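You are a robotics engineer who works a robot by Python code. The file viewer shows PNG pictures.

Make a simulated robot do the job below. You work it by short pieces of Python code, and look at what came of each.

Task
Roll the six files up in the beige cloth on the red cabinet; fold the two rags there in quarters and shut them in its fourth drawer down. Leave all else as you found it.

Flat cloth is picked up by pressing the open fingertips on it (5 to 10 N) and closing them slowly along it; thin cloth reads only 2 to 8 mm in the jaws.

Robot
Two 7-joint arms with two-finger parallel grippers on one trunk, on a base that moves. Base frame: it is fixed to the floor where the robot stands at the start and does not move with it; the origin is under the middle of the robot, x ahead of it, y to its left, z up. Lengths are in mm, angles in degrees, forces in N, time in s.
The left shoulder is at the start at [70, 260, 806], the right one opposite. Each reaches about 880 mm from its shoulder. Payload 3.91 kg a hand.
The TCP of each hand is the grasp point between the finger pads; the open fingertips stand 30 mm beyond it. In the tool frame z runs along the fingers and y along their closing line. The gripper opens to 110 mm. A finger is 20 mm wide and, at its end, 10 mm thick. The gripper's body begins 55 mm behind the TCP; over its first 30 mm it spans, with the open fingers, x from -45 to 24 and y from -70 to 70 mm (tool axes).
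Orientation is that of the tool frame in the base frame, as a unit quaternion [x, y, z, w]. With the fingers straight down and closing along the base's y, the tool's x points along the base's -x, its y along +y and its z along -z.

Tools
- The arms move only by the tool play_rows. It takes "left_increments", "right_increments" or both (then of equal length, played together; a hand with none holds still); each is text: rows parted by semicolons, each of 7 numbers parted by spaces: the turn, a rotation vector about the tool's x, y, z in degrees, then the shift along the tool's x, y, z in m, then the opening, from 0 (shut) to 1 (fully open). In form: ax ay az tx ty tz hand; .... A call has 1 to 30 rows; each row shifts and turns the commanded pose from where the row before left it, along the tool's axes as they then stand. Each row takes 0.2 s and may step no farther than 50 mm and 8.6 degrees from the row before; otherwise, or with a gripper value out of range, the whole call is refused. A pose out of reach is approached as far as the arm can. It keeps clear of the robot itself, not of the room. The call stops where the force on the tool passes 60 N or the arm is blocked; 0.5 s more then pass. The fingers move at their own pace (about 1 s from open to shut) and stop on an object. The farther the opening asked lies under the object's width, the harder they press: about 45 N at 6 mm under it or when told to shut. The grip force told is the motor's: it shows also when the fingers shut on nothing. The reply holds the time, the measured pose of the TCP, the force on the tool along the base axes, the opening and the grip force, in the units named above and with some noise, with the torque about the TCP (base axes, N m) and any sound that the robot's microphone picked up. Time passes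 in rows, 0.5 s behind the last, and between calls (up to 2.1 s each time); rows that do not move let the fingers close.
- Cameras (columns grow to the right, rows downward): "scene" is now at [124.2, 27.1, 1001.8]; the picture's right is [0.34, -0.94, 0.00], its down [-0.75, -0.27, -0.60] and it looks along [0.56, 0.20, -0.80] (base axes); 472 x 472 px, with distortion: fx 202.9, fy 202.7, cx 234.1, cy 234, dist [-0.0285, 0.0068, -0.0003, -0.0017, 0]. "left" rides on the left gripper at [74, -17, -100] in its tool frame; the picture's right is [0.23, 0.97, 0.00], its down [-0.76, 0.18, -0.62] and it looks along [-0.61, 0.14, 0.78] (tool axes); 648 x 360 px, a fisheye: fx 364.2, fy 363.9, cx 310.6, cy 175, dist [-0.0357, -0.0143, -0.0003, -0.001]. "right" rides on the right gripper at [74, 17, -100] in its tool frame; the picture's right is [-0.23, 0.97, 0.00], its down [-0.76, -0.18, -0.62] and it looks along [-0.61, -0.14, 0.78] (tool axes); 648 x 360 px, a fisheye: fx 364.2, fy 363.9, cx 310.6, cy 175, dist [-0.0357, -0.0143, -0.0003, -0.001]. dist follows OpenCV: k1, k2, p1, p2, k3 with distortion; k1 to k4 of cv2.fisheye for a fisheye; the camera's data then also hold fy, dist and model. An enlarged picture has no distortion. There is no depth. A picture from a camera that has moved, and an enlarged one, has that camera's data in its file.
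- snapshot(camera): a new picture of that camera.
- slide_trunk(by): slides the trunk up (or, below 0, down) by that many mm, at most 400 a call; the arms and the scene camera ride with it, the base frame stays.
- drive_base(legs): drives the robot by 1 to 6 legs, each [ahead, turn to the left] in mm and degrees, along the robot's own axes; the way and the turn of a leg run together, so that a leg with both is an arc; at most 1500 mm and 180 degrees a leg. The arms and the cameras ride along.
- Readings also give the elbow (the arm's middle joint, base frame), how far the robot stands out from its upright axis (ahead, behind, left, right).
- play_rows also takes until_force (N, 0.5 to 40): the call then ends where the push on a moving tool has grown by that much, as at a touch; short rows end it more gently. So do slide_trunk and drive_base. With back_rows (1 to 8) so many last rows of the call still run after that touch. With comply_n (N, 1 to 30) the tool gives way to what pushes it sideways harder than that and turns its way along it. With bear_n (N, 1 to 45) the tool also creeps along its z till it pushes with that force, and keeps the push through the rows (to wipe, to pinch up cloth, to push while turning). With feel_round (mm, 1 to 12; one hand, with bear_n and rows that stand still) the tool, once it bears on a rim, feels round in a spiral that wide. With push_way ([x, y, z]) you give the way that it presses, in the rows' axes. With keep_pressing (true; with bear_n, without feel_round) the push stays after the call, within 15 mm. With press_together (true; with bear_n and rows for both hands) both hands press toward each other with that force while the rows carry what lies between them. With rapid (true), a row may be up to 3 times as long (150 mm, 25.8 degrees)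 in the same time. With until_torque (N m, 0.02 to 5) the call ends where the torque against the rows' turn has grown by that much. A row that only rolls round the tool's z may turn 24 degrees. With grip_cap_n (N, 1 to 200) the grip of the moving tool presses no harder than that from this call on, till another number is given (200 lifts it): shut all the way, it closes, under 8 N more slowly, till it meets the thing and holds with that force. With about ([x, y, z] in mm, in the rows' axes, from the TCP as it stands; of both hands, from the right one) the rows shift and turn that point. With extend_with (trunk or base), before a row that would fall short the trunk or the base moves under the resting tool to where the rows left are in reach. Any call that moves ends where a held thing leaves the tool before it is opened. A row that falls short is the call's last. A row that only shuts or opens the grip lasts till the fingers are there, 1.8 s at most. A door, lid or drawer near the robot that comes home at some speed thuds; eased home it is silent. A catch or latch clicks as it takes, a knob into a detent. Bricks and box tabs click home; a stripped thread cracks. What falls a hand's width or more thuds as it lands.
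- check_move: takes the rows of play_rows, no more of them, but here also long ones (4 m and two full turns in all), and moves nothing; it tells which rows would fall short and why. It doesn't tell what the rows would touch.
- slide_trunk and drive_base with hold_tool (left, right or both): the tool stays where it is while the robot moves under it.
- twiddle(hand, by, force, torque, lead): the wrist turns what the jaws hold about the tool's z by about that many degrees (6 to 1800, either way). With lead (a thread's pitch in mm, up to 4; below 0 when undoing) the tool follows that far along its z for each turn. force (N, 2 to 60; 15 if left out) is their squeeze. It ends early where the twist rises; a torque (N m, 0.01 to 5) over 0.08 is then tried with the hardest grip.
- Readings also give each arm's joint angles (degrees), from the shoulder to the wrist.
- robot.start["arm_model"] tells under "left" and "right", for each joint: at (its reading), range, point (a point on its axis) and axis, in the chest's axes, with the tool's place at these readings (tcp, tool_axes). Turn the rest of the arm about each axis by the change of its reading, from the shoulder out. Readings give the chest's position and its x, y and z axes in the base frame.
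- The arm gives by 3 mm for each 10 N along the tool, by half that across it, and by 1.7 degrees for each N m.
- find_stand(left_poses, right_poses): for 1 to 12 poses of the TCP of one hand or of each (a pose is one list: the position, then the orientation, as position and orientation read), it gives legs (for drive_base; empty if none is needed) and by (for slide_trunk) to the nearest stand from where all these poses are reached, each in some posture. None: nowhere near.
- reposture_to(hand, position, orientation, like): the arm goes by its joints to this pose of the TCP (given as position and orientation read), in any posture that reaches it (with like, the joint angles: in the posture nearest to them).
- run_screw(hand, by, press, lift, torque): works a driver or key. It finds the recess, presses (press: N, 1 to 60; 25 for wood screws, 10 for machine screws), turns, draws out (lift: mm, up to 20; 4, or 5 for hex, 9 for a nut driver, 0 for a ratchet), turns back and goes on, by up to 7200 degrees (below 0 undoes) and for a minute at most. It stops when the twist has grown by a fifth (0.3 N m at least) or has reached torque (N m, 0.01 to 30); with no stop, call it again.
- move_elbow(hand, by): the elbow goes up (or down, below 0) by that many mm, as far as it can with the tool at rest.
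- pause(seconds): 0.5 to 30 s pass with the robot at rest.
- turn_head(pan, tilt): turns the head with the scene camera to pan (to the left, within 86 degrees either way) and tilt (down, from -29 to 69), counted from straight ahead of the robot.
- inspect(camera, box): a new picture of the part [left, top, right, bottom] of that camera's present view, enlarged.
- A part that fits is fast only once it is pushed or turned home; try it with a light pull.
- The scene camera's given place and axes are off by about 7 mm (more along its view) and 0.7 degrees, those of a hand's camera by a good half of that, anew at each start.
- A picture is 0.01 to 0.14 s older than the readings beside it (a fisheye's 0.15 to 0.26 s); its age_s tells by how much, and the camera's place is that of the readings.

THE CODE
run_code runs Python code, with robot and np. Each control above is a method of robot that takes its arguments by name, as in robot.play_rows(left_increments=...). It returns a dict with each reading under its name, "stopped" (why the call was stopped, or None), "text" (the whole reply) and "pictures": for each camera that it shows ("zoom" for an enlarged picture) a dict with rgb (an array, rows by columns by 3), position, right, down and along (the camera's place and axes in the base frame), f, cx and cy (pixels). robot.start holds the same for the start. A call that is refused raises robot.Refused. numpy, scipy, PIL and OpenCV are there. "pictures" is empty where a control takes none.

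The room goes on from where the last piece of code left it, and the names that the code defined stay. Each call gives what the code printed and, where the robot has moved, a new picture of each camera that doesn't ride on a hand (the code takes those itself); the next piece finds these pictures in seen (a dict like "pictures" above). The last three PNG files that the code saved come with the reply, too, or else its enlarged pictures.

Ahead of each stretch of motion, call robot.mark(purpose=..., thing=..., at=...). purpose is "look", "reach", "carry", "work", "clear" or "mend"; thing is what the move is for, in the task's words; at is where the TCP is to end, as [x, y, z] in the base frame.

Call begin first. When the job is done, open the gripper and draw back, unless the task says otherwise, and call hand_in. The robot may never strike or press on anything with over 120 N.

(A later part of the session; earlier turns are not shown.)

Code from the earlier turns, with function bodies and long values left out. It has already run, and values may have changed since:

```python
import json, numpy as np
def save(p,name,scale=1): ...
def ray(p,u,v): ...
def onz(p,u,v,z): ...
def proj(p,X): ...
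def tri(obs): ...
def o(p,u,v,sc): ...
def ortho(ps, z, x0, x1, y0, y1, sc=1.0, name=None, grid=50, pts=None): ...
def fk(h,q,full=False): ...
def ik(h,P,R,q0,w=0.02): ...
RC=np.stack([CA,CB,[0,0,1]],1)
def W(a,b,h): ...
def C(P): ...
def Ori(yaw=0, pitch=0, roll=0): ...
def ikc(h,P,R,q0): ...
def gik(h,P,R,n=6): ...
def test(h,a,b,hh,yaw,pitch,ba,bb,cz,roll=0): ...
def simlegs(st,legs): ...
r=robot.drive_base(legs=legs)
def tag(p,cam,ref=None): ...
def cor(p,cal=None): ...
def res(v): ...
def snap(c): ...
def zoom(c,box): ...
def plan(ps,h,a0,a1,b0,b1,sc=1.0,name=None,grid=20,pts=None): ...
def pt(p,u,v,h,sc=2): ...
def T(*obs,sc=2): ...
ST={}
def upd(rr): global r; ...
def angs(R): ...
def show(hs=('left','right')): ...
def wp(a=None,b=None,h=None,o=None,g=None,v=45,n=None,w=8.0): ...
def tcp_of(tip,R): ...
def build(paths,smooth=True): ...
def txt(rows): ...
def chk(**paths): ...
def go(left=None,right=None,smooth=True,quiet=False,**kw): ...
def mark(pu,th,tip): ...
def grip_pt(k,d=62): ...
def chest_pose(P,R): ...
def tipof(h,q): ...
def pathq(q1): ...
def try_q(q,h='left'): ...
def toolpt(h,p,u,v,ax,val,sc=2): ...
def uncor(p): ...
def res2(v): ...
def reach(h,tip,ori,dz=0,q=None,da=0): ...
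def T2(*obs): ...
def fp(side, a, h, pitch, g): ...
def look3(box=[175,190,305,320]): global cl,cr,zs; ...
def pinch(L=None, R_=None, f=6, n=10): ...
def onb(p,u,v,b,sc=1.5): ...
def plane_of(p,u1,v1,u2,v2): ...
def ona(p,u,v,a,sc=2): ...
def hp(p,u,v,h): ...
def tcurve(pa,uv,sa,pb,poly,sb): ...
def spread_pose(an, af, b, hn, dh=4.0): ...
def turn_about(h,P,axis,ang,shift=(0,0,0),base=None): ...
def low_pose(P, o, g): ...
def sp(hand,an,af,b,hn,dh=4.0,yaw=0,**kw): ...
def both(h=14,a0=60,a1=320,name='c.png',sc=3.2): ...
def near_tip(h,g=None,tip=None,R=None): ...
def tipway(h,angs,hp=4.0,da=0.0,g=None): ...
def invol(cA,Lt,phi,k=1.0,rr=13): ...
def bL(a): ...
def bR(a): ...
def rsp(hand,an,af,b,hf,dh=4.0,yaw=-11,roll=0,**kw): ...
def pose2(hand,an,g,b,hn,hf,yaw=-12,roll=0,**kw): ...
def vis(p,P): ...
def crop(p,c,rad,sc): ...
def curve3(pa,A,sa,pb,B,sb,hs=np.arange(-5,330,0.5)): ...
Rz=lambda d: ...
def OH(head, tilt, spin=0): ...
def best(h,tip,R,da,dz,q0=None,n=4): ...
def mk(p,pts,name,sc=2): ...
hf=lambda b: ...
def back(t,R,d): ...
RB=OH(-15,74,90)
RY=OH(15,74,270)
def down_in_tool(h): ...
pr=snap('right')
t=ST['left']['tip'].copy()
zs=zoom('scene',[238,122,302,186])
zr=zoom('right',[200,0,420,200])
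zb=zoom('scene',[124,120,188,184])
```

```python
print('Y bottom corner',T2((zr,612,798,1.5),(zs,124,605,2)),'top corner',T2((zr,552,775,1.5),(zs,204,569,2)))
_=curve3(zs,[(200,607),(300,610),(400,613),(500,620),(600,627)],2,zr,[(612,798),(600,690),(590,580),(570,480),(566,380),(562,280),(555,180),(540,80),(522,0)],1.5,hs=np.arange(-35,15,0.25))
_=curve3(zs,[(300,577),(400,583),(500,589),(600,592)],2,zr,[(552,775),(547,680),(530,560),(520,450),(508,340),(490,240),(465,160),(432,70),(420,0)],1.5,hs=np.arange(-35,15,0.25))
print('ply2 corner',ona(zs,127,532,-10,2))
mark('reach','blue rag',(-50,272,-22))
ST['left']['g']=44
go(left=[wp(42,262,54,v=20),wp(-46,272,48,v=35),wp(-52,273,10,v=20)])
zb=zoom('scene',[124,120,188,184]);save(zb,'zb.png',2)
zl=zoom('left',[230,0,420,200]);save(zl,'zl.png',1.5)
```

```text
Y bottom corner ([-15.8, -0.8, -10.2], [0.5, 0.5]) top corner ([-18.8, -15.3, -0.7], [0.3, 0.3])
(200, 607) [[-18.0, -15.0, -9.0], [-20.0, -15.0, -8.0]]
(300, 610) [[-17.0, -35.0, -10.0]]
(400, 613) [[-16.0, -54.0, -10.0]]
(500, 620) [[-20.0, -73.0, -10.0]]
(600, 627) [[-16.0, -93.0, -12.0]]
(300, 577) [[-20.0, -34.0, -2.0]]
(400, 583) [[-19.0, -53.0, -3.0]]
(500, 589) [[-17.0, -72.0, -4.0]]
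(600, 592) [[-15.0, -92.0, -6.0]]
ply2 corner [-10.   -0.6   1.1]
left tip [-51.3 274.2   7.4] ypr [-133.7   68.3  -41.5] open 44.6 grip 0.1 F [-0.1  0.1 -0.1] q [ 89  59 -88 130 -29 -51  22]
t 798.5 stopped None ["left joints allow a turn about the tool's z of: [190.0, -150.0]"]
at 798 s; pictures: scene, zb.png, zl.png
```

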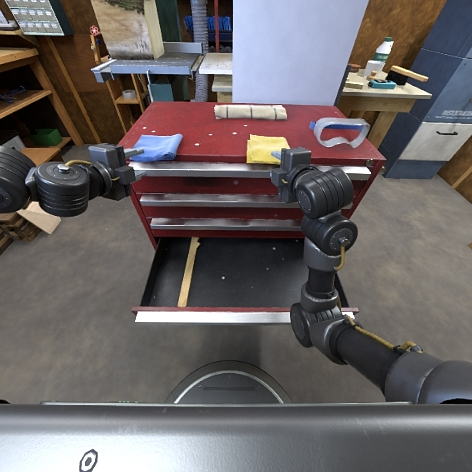

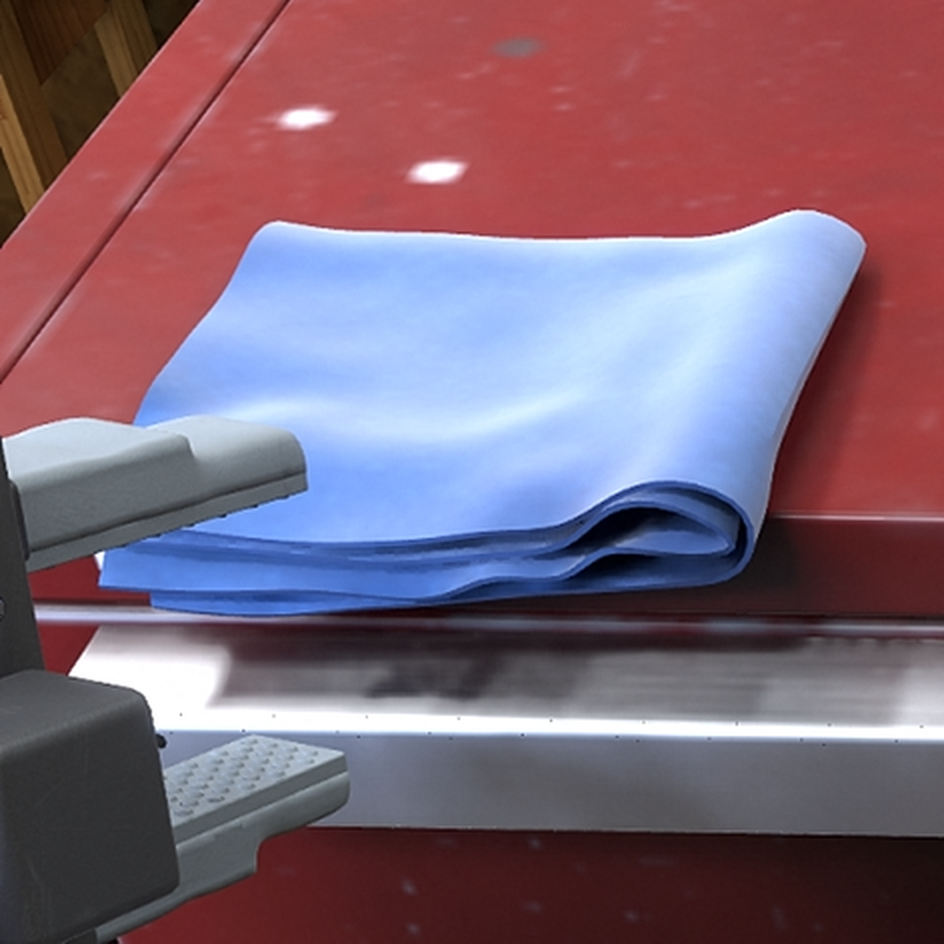

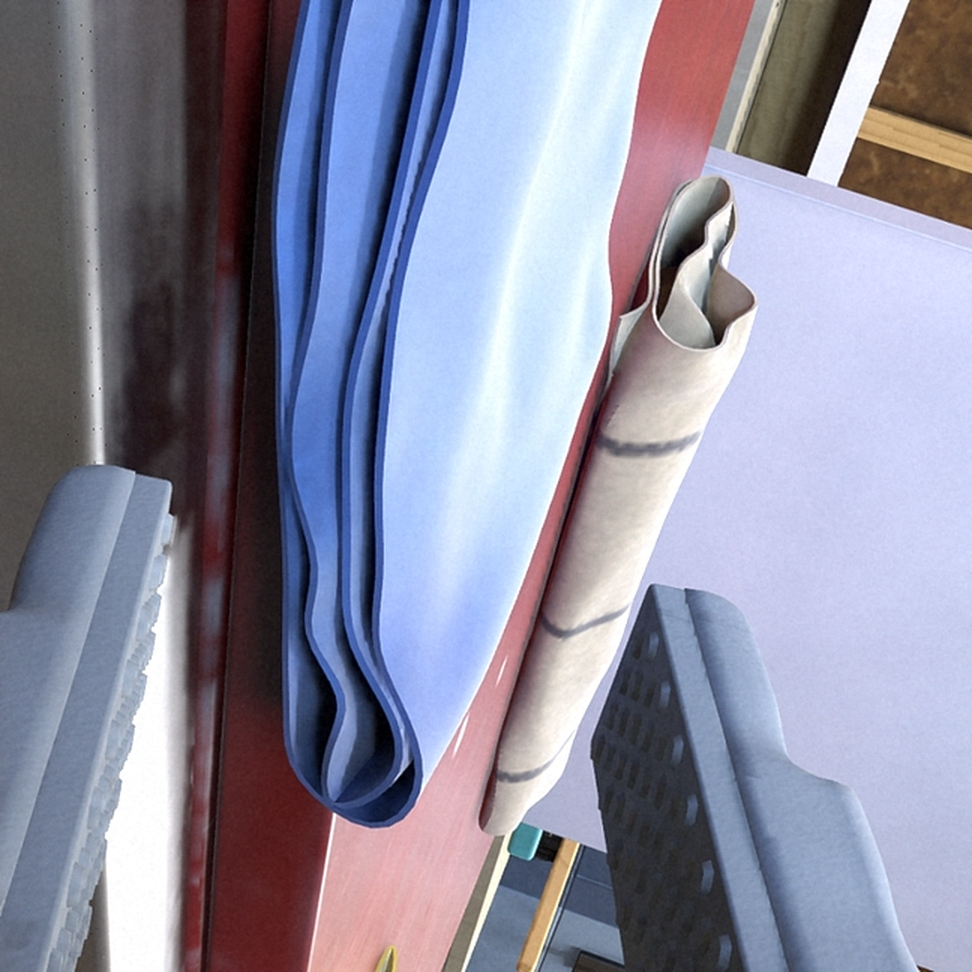

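```python
_=curve3(zb,[(230,615),(300,615),(400,609),(470,602),(540,595)],2,zl,[(300,0),(283,80),(274,170),(272,270),(274,380),(277,480),(283,580),(283,680),(288,760)],1.5,hs=np.arange(-25,3,0.25))
def upv(R):
    y=RC.T@R[:,1];return y*np.sign(y[2])
def cen(pad,g,R): return np.array(pad,float)+g/2*upv(R)
ST['right']['g']=44;ST['left']['g']=44
def scoop(R,af,b,hl,sg):
    return [wp(*cen((af-36,b+sg*8,hl),44,R),o=R,v=15),wp(*cen((af-5,b,hl),44,R),v=8),wp(*cen((af-5,b,2),34,R),g=34,v=6),wp(*cen((af-5,b,12),24,R),g=24,v=5),wp(n=1)]
mark('reach','both folded rags',(3,-68,-6))
go(right=scoop(RY,5.5,-68,-13.8,-1),left=scoop(RB,-2,260,-12.3,1),smooth=False)
pr=snap('right');save(pr,'r.png',1.5);pl=snap('left');save(pl,'l.png',1.5)
zs=zoom('scene',[130,110,300,200]);save(zs,'zs.png',2)
```

```text
(230, 615) [[-7.0, 308.0, -22.0]]
(300, 615) [[-0.0, 297.0, -25.0]]
(400, 609) []
(470, 602) []
(540, 595) []
left tip [ -3.4 257.9  23.4] ypr [-134.5   68.   -42.5] open 23.6 grip 0.0 F [-0.1  0.   0. ] q [ 90  53 -86 120 -31 -47  22]
right tip [  3.7 -68.2  23. ] ypr [134.1  68.1  42. ] open 23.8 grip 0.1 F [-1.5  1.4  0.3] q [ 37  -6 -10 118 -18 -81 -72]
t 800.9 stopped None ["left joints allow a turn about the tool's z of: [200.0, -150.0]", "right joints allow a turn about the tool's z of: [180.0, -250.0]"]
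at 801 s; pictures: scene, r.png, l.png, zs.png
```

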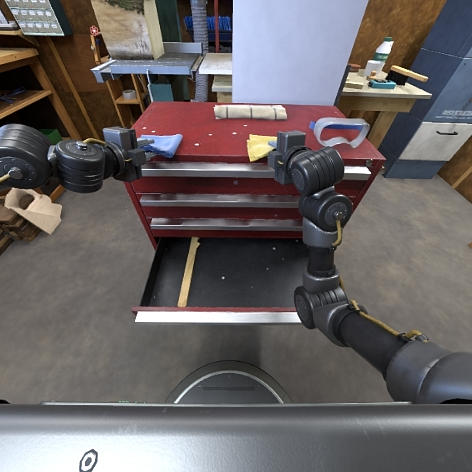

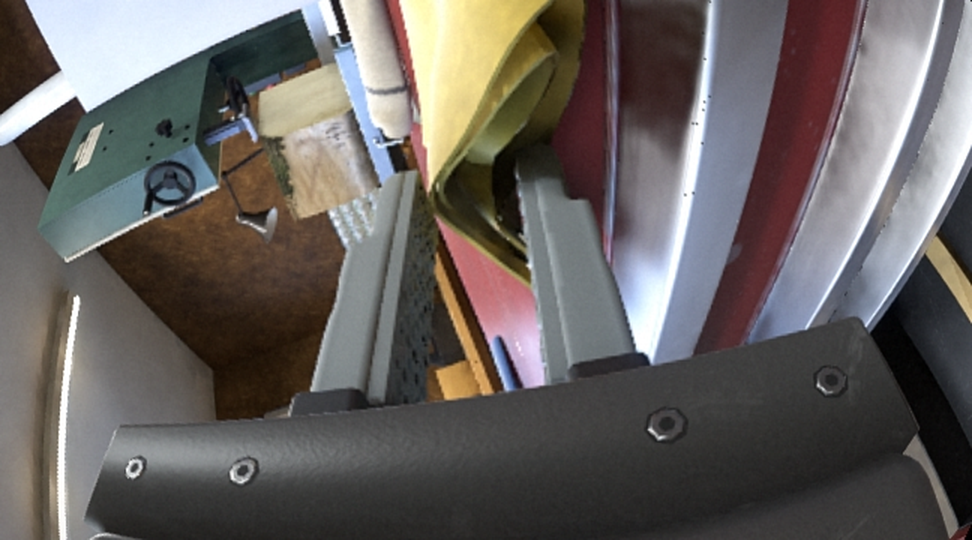

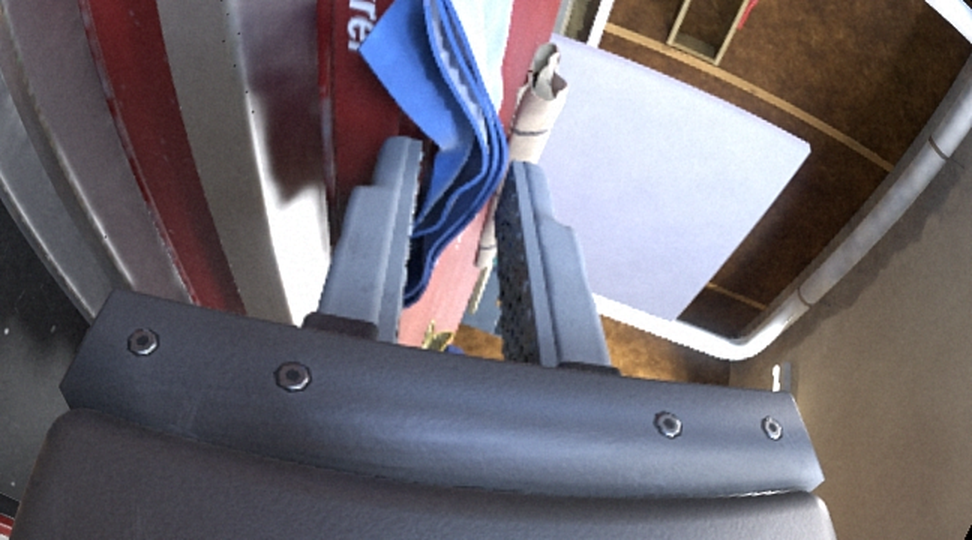

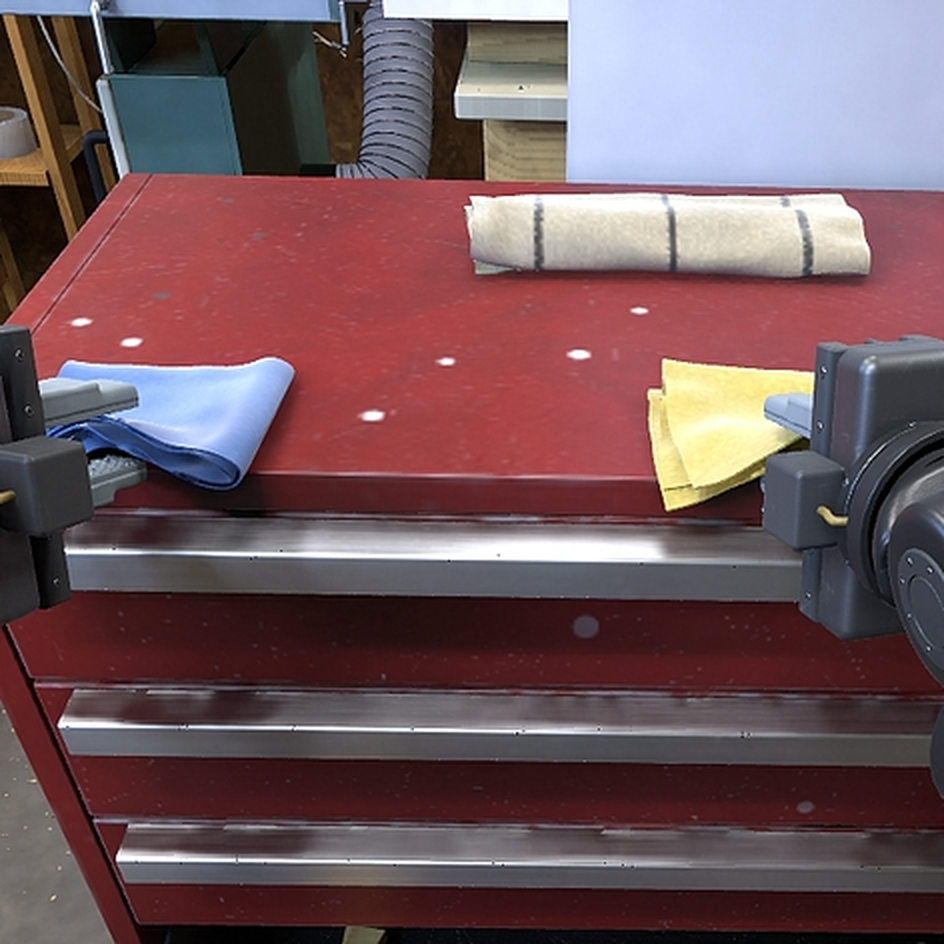

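```python
zr=zoom('right',[230,20,410,220]);save(zr,'zr.png',1.5)
zl=zoom('left',[220,20,400,220]);save(zl,'zl.png',1.5)
zb=zoom('scene',[130,120,188,178]);save(zb,'zb.png',2)
```

```text
at 801 s; pictures: zr.png, zl.png, zb.png
```

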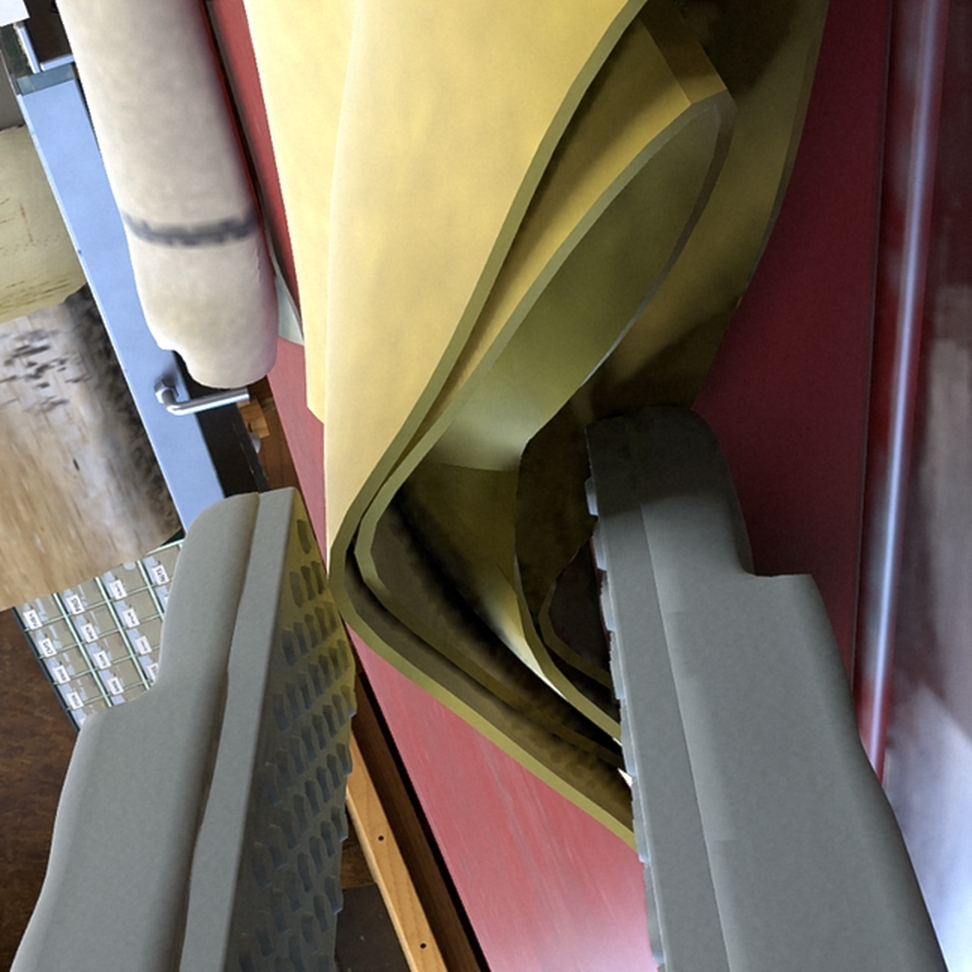

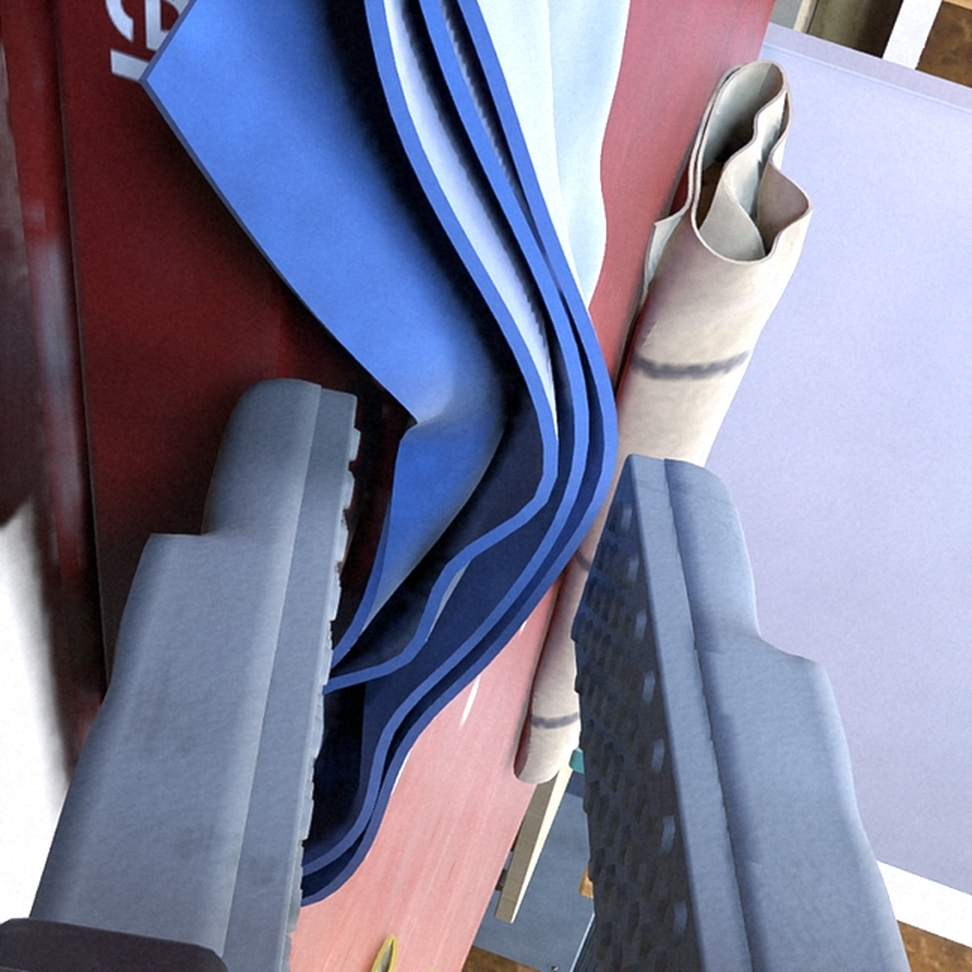

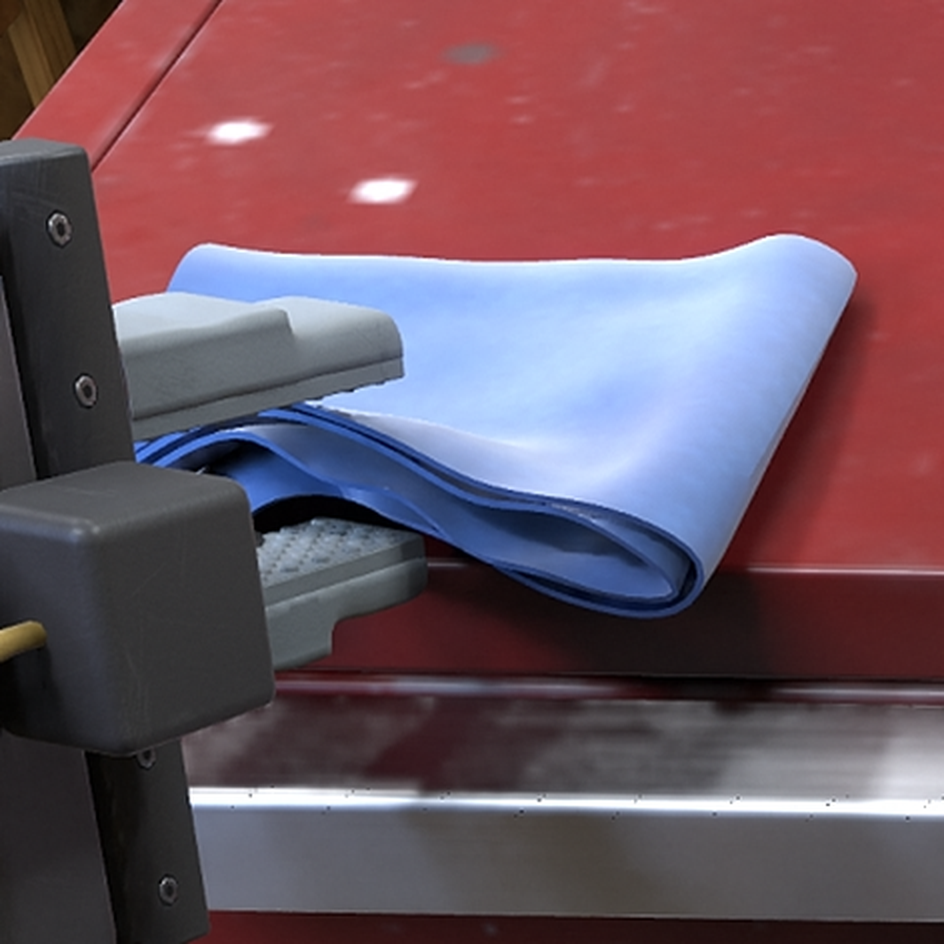

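```python
print('blue bottom edge')
_=curve3(zb,[(262,507),(285,497),(310,493),(345,499),(385,516),(425,535)],2,zl,[(145,78),(230,210),(320,335),(415,422),(402,450),(395,520),(375,600),(335,660)],1.5,hs=np.arange(-10,45,0.25))
print('blue top edge')
_=curve3(zb,[(200,430),(250,412),(300,400),(350,418),(420,455),(500,488)],2,zl,[(480,0),(530,170),(590,320),(617,420),(608,500),(560,580),(480,680),(410,750),(385,820),(330,890)],1.5,hs=np.arange(-10,45,0.25))
print('pad tips',cen(ST['left']['tip'],-24,ST['left']['R']),cen(ST['left']['tip'],24,ST['left']['R']))
print('pad corner',T2((zl,355,393,1.5),(zb,330,520,2)))
for nm,p_,pp in (('Y',zr,[(335,580),(360,560),(515,540),(545,620),(585,385)]),):
    for u,v in pp: print(u,v,[onb(p_,u,v,b) for b in (-78,-68,-58)])
```

```text
blue bottom edge
(262, 507) [[-8.0, 277.0, 12.0], [-28.0, 268.0, 22.0]]
(285, 497) [[-5.0, 274.0, 12.0], [-23.0, 266.0, 22.0]]
(310, 493) [[-2.0, 271.0, 12.0], [-20.0, 263.0, 21.0]]
(345, 499) [[3.0, 268.0, 8.0], [-20.0, 257.0, 20.0]]
(385, 516) [[11.0, 265.0, 1.0]]
(425, 535) [[20.0, 262.0, -7.0]]
blue top edge
(200, 430) [[18.0, 296.0, 12.0], [-28.0, 274.0, 35.0]]
(250, 412) [[24.0, 289.0, 13.0], [-21.0, 268.0, 35.0]]
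(300, 400) [[33.0, 284.0, 11.0], [32.0, 283.0, 11.0], [-15.0, 262.0, 34.0]]
(350, 418) [[-15.0, 254.0, 32.0]]
(420, 455) [[-18.0, 243.0, 27.0]]
(500, 488) [[-23.0, 229.0, 24.0]]
pad tips [ -6.6 258.7  11.9] [ -0.2 257.   34.9]
pad corner ([-3.3, 268.2, 10.1], [2.3, 2.3])
335 580 [array([ -5.4, -78. ,  34. ]), array([  4.6, -68. ,  33.2]), array([ 14.5, -58. ,  32.5])]
360 560 [array([ -4.2, -78. ,  31.5]), array([  5.9, -68. ,  30.5]), array([ 16. , -58. ,  29.5])]
515 540 [array([ -7.9, -78. ,  19.6]), array([  1.8, -68. ,  17.3]), array([ 11.5, -58. ,  14.9])]
545 620 [array([-16.9, -78. ,  20.5]), array([ -8.1, -68. ,  18.2]), array([  0.6, -58. ,  16. ])]
585 385 [array([  6.5, -78. ,   7.9]), array([ 17.8, -68. ,   4.3]), array([ 29. , -58. ,   0.7])]
at 801 s; pictures: none, as the robot has not moved
```

```python
ST['right']['g']=24;ST['left']['g']=24
def pad(h,g): return cen(ST[h]['tip'],-g,ST[h]['R'])
pR=pad('right',24);pL=pad('left',24)
go(right=[wp(*cen(pR+[11,1,0.3],24,RY),o=RY,v=3)],left=[wp(*cen(pL+[11,0,0.3],24,RB),o=RB,v=3)],smooth=False,until_force=5)
zr=zoom('right',[230,20,410,220]);save(zr,'zr.png',1.5)
zl=zoom('left',[220,20,400,220]);save(zl,'zl.png',1.5)
zb=zoom('scene',[130,120,188,178]);save(zb,'zb.png',2)
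```

```text
left tip [  7.7 258.3  24.5] ypr [-134.2   68.6  -42.3] open 23.6 grip 0.1 F [ 0.2 -0.1 -0.1] q [ 90  52 -85 118 -29 -47  20]
right tip [ 15.  -67.7  23.2] ypr [134.1  68.3  42. ] open 23.6 grip 0.0 F [-1.7  1.4  0.7] q [ 38  -6 -10 116 -17 -80 -72]
t 802.2 stopped None ["left joints allow a turn about the tool's z of: [200.0, -160.0]", "right joints allow a turn about the tool's z of: [120.0, -240.0]"]
at 802 s; pictures: scene, zr.png, zl.png, zb.png
```

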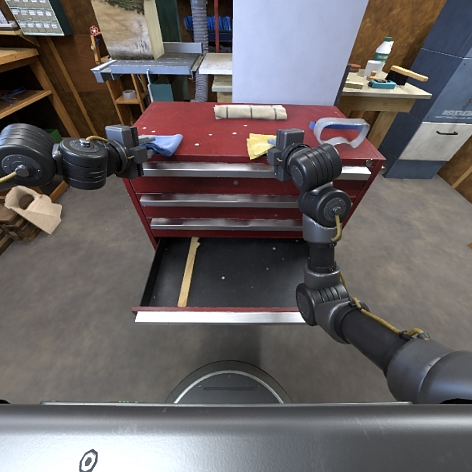

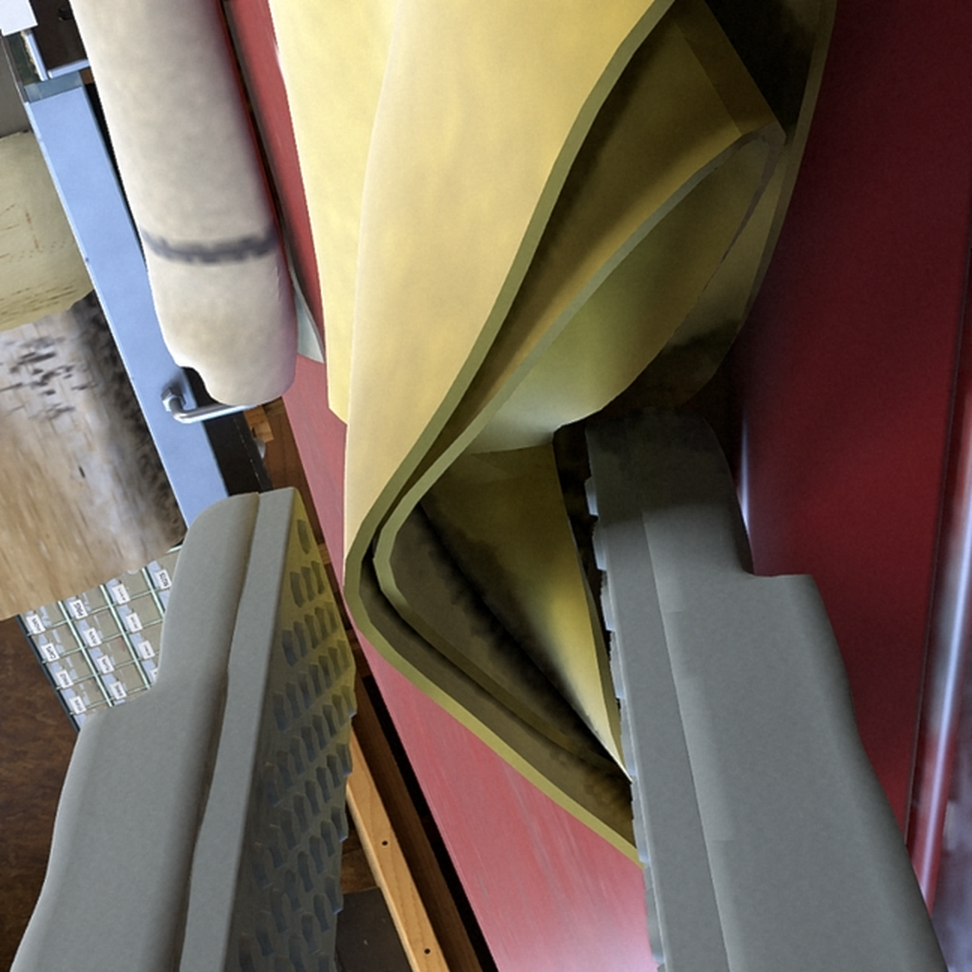

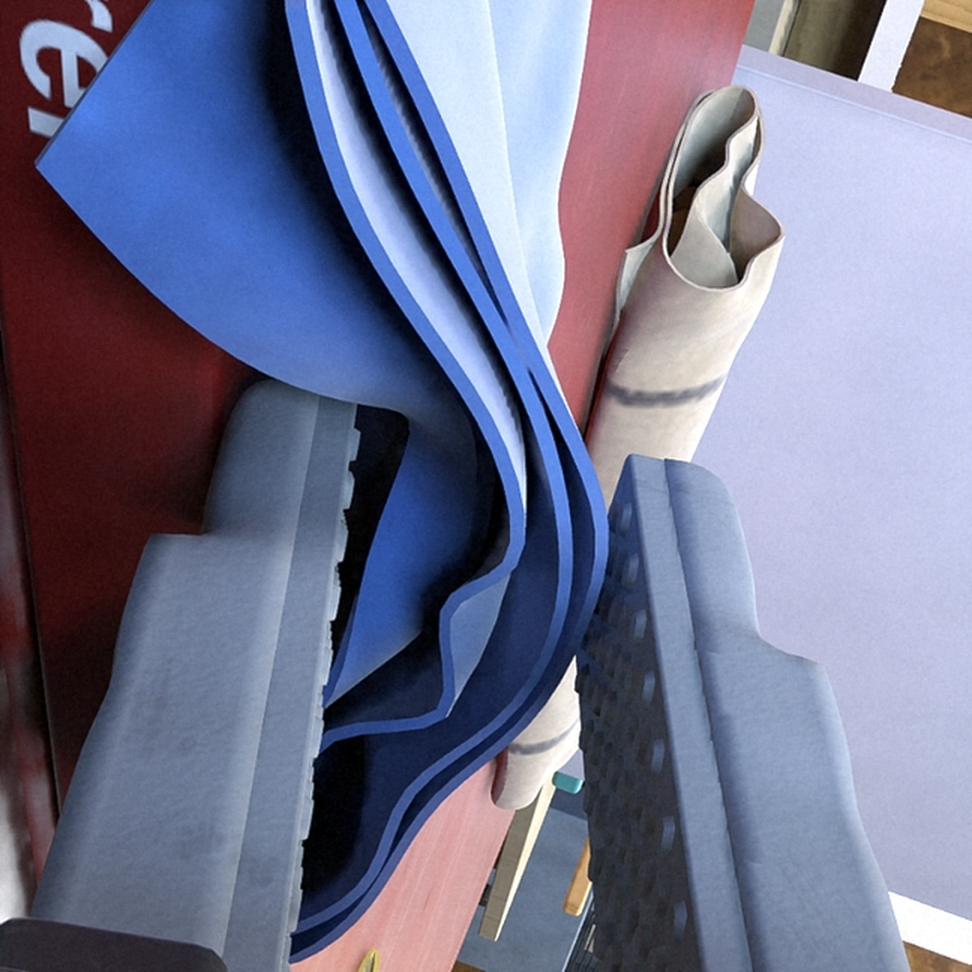

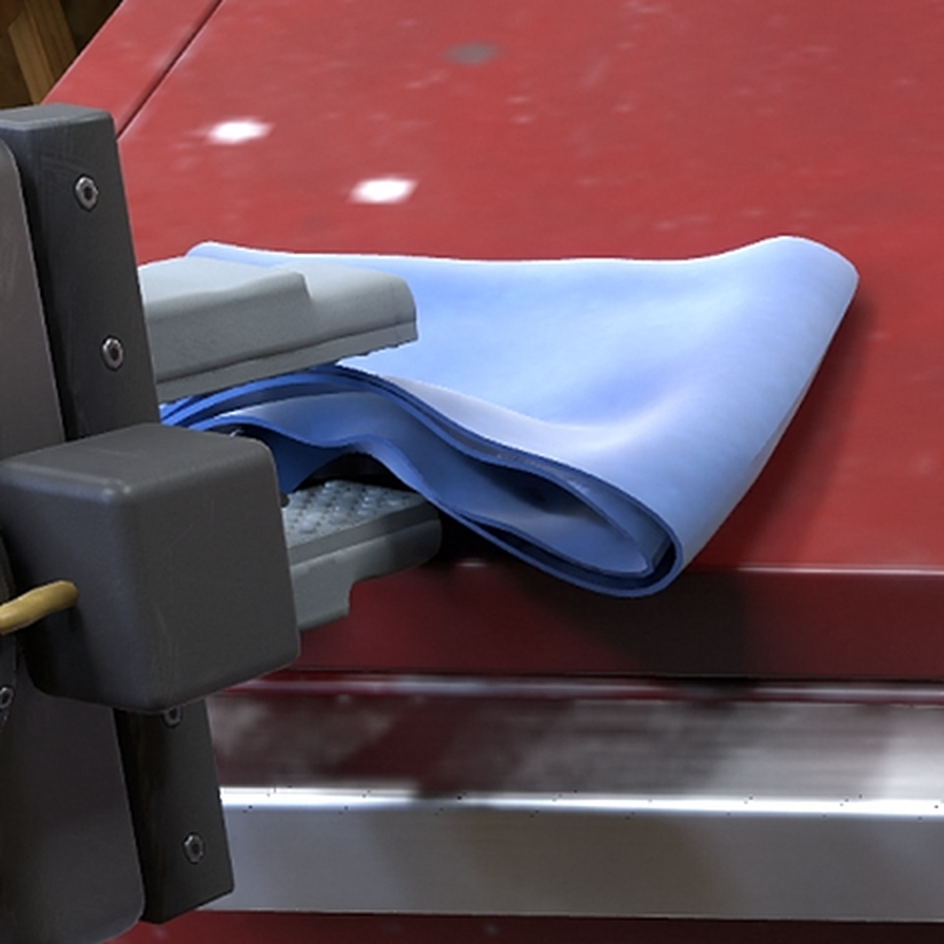

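```python
zs=zoom('scene',[240,124,288,172]);save(zs,'zs.png',2)
z2=zoom('right',[310,60,400,180])
im=z2['rgb'].astype(float)/255;im=(np.clip(im*1.3,0,1)**0.5*255).astype(np.uint8)
q=dict(z2);q['rgb']=im
R_=ST['right']['R'];pc=pad('right',23.6);xv=RC.T@R_[:,0];zv=RC.T@R_[:,2]
pts=[pc+s*10*xv-k*zv for s in (1,-1) for k in (0,5,10,15,20)]
mk(q,pts,'zr.png',1.5)
z3=zoom('left',[245,70,345,180]);im=z3['rgb'].astype(float)/255;q=dict(z3);q['rgb']=(np.clip(im*1.2,0,1)**0.55*255).astype(np.uint8)
R_=ST['left']['R'];pc=pad('left',23.6);xv=RC.T@R_[:,0];zv=RC.T@R_[:,2]
mk(q,[pc+s*10*xv-k*zv for s in (1,-1) for k in (0,5,10,15,20)],'zl.png',1.5)
```

```text
at 802 s; pictures: zs.png, zr.png, zl.png
```

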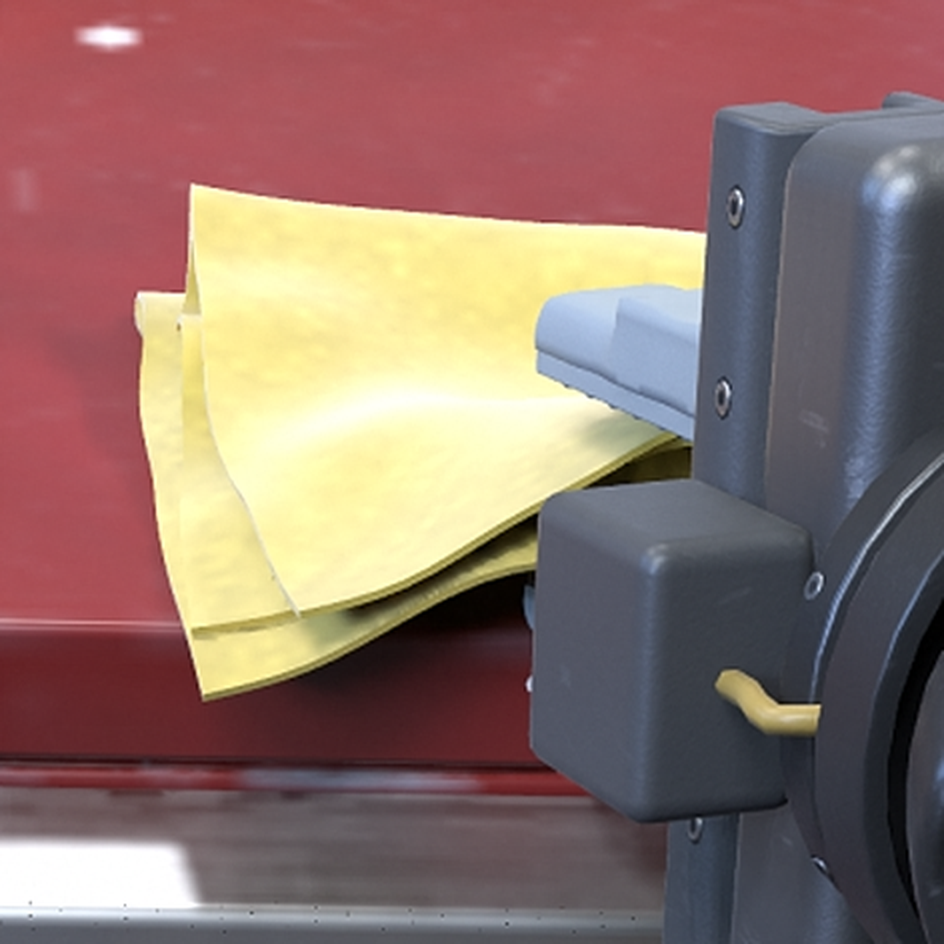

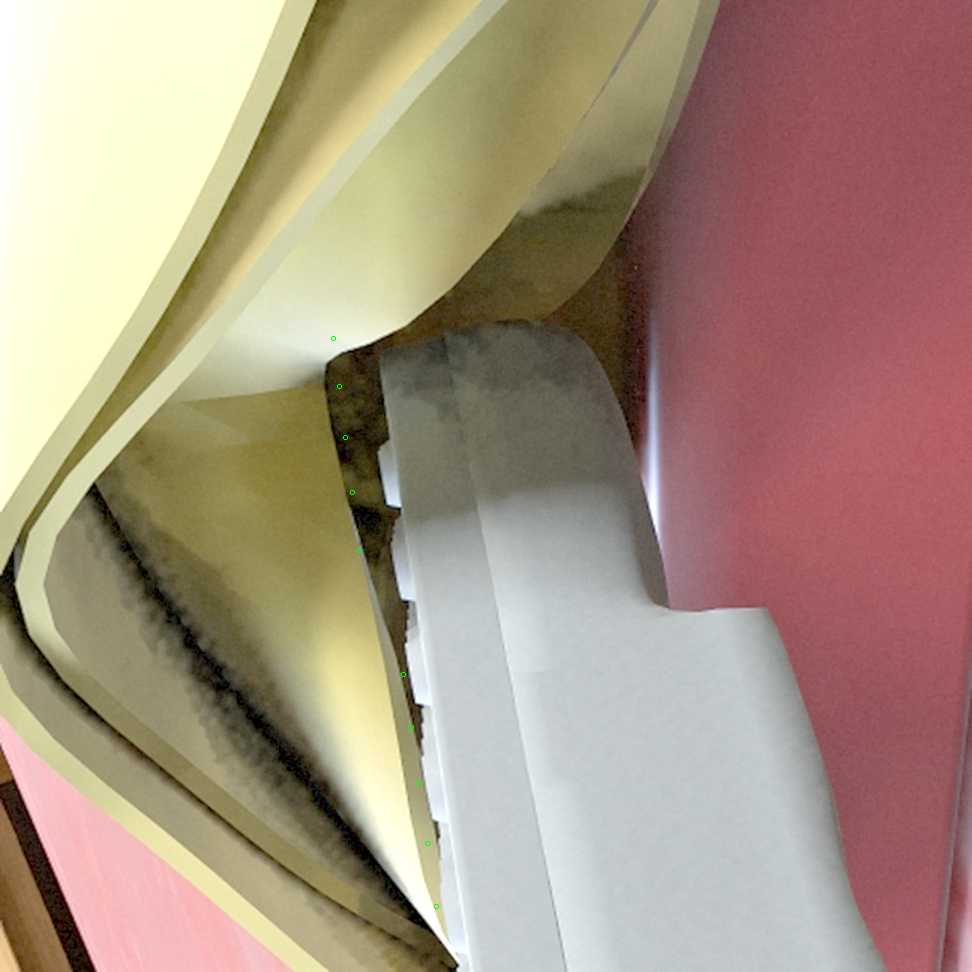

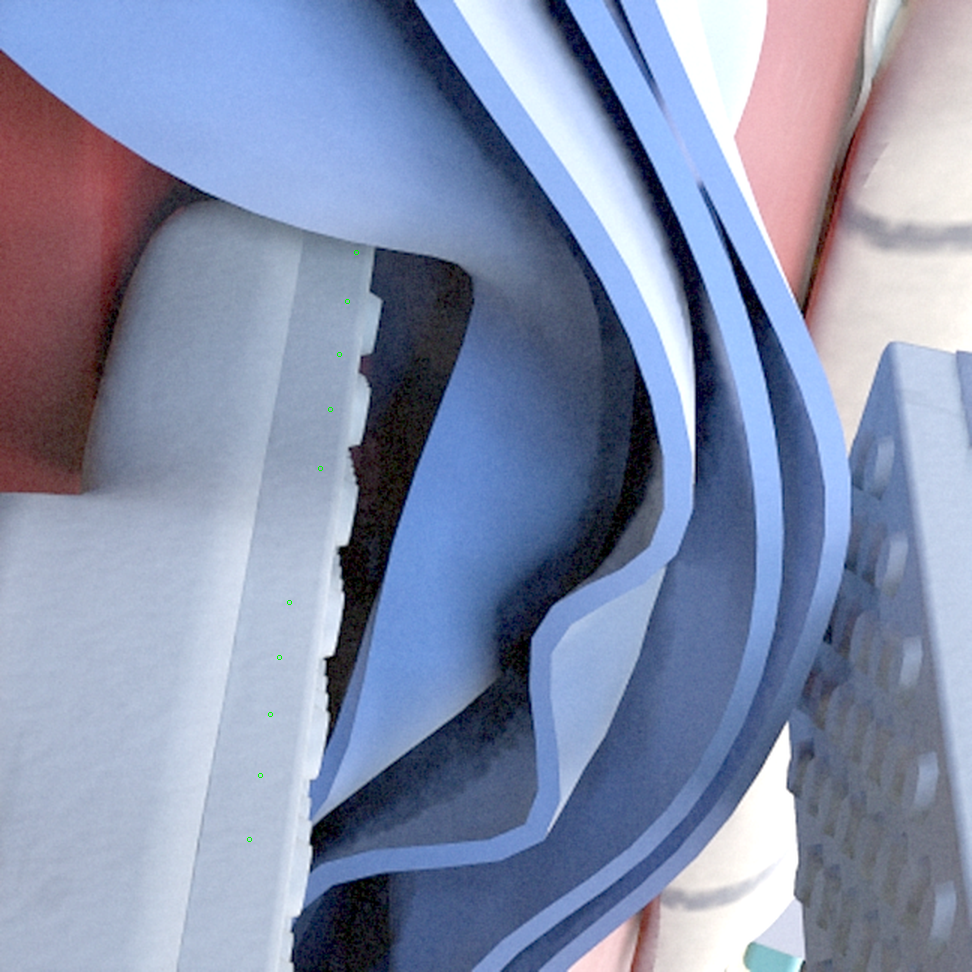

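```python
print('blue bottom edge')
_=curve3(zb,[(285,496),(305,478),(325,462),(345,452),(375,457),(410,485),(440,505),(480,538),(540,570)],2,zl,[(35,165),(130,290),(250,370),(355,403),(400,410),(410,425),(385,510),(360,580),(340,670),(325,710),(315,760)],1.5,hs=np.arange(-10,45,0.25))
print('blue ply 2')
_=curve3(zb,[(200,420),(250,420),(290,438),(330,446),(370,437),(400,455),(430,492)],2,zl,[(292,0),(320,150),(360,250),(440,360),(495,450),(517,520),(510,570),(455,600),(443,640),(445,715),(340,730),(320,750)],1.5,hs=np.arange(-10,45,0.25))
print('blue top')
_=curve3(zb,[(200,400),(260,375),(320,365),(370,373),(430,410),(500,445)],2,zl,[(380,0),(450,170),(540,340),(590,450),(606,530),(595,610),(560,680),(500,750),(420,810),(385,880),(300,960)],1.5,hs=np.arange(-10,45,0.25))
print('pad',pad('left',23.6),pad('right',23.6))
print('yellow bottom')
_=curve3(zs,[(260,686),(330,660),(400,622),(460,590),(530,570)],2,zr,[(555,430),(575,560),(600,660),(625,775),(640,830)],1.5,hs=np.arange(-10,45,0.25))
```

```text
blue bottom edge
(285, 496) [[-1.0, 276.0, 10.0], [-27.0, 264.0, 24.0]]
(305, 478) [[3.0, 273.0, 12.0], [-18.0, 263.0, 23.0]]
(325, 462) [[6.0, 270.0, 13.0], [-9.0, 264.0, 21.0]]
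(345, 452) [[9.0, 268.0, 14.0], [-3.0, 262.0, 20.0]]
(375, 457) [[13.0, 264.0, 11.0], [-4.0, 257.0, 19.0]]
(410, 485) [[16.0, 261.0, 4.0], [-15.0, 247.0, 20.0]]
(440, 505) [[20.0, 258.0, -1.0]]
(480, 538) []
(540, 570) []
blue ply 2
(200, 420) [[-4.0, 285.0, 25.0], [-18.0, 278.0, 32.0]]
(250, 420) [[4.0, 280.0, 22.0], [-14.0, 272.0, 30.0]]
(290, 438) [[13.0, 278.0, 14.0], [-19.0, 264.0, 30.0]]
(330, 446) [[21.0, 275.0, 9.0], [-16.0, 258.0, 28.0]]
(370, 437) [[26.0, 270.0, 8.0], [-12.0, 253.0, 27.0]]
(400, 455) [[38.0, 270.0, -1.0], [-11.0, 249.0, 24.0]]
(430, 492) []
blue top
(200, 400) [[8.0, 290.0, 22.0], [-25.0, 273.0, 39.0]]
(260, 375) [[15.0, 281.0, 24.0], [-16.0, 267.0, 39.0]]
(320, 365) [[25.0, 274.0, 21.0], [-11.0, 259.0, 38.0]]
(370, 373) [[38.0, 271.0, 14.0], [-9.0, 251.0, 36.0]]
(430, 410) [[64.0, 273.0, -6.0], [-11.0, 242.0, 32.0]]
(500, 445) [[-15.0, 230.0, 28.0]]
pad [  4.6 259.   13.1] [ 11.9 -68.6  11.9]
yellow bottom
(260, 686) []
(330, 660) []
(400, 622) []
(460, 590) []
(530, 570) [[-9.0, -56.0, 17.0]]
at 802 s; pictures: none, as the robot has not moved
```

```python
ST['right']['g']=24;ST['left']['g']=24
pL=pad('left',23.6)
mark('reach','blue rag',(5,258,-15))
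go(left=[wp(*cen(pL,17,RB),g=17,n=1),wp(*cen(pL,10,RB),g=10,n=1),wp(*cen(pL,5,RB),g=0,n=1),wp(n=2)],smooth=False)
mark('mend','yellow rag: lowest ply slid off the fingertip',(2,-66,-28))
go(right=[wp(*cen((0,-68,11),24,RY),v=4),wp(*cen((-3,-67,0),28,RY),g=28,v=5),wp(*cen((-6,-66,-14.5),36,RY),g=36,v=5),wp(n=1)],smooth=False)
zr=zoom('right',[230,0,430,220]);save(zr,'zr.png',1.5)
zl=zoom('left',[220,20,400,220]);save(zl,'zl.png',1.5)
zs=zoom('scene',[240,124,288,172]);save(zs,'zs.png',2)
```

```text
left tip [  5.2 259.2  15.6] ypr [-134.    68.5  -42. ] open 8.4 grip 28.7 F [-0.  -0.1  0.1] q [ 89  53 -87 118 -27 -47  19]
t 803.4 stopped None ["left joints allow a turn about the tool's z of: [200.0, -160.0]"]
right tip [ -1.7 -64.4   2.9] ypr [134.2  68.4  42. ] open 35.8 grip 0.0 F [-1.4  1.2  0.6] q [ 36   0 -16 119 -14 -79 -67]
t 805.3 stopped None ["right joints allow a turn about the tool's z of: [120.0, -250.0]"]
at 805 s; pictures: scene, zr.png, zl.png, zs.png
```

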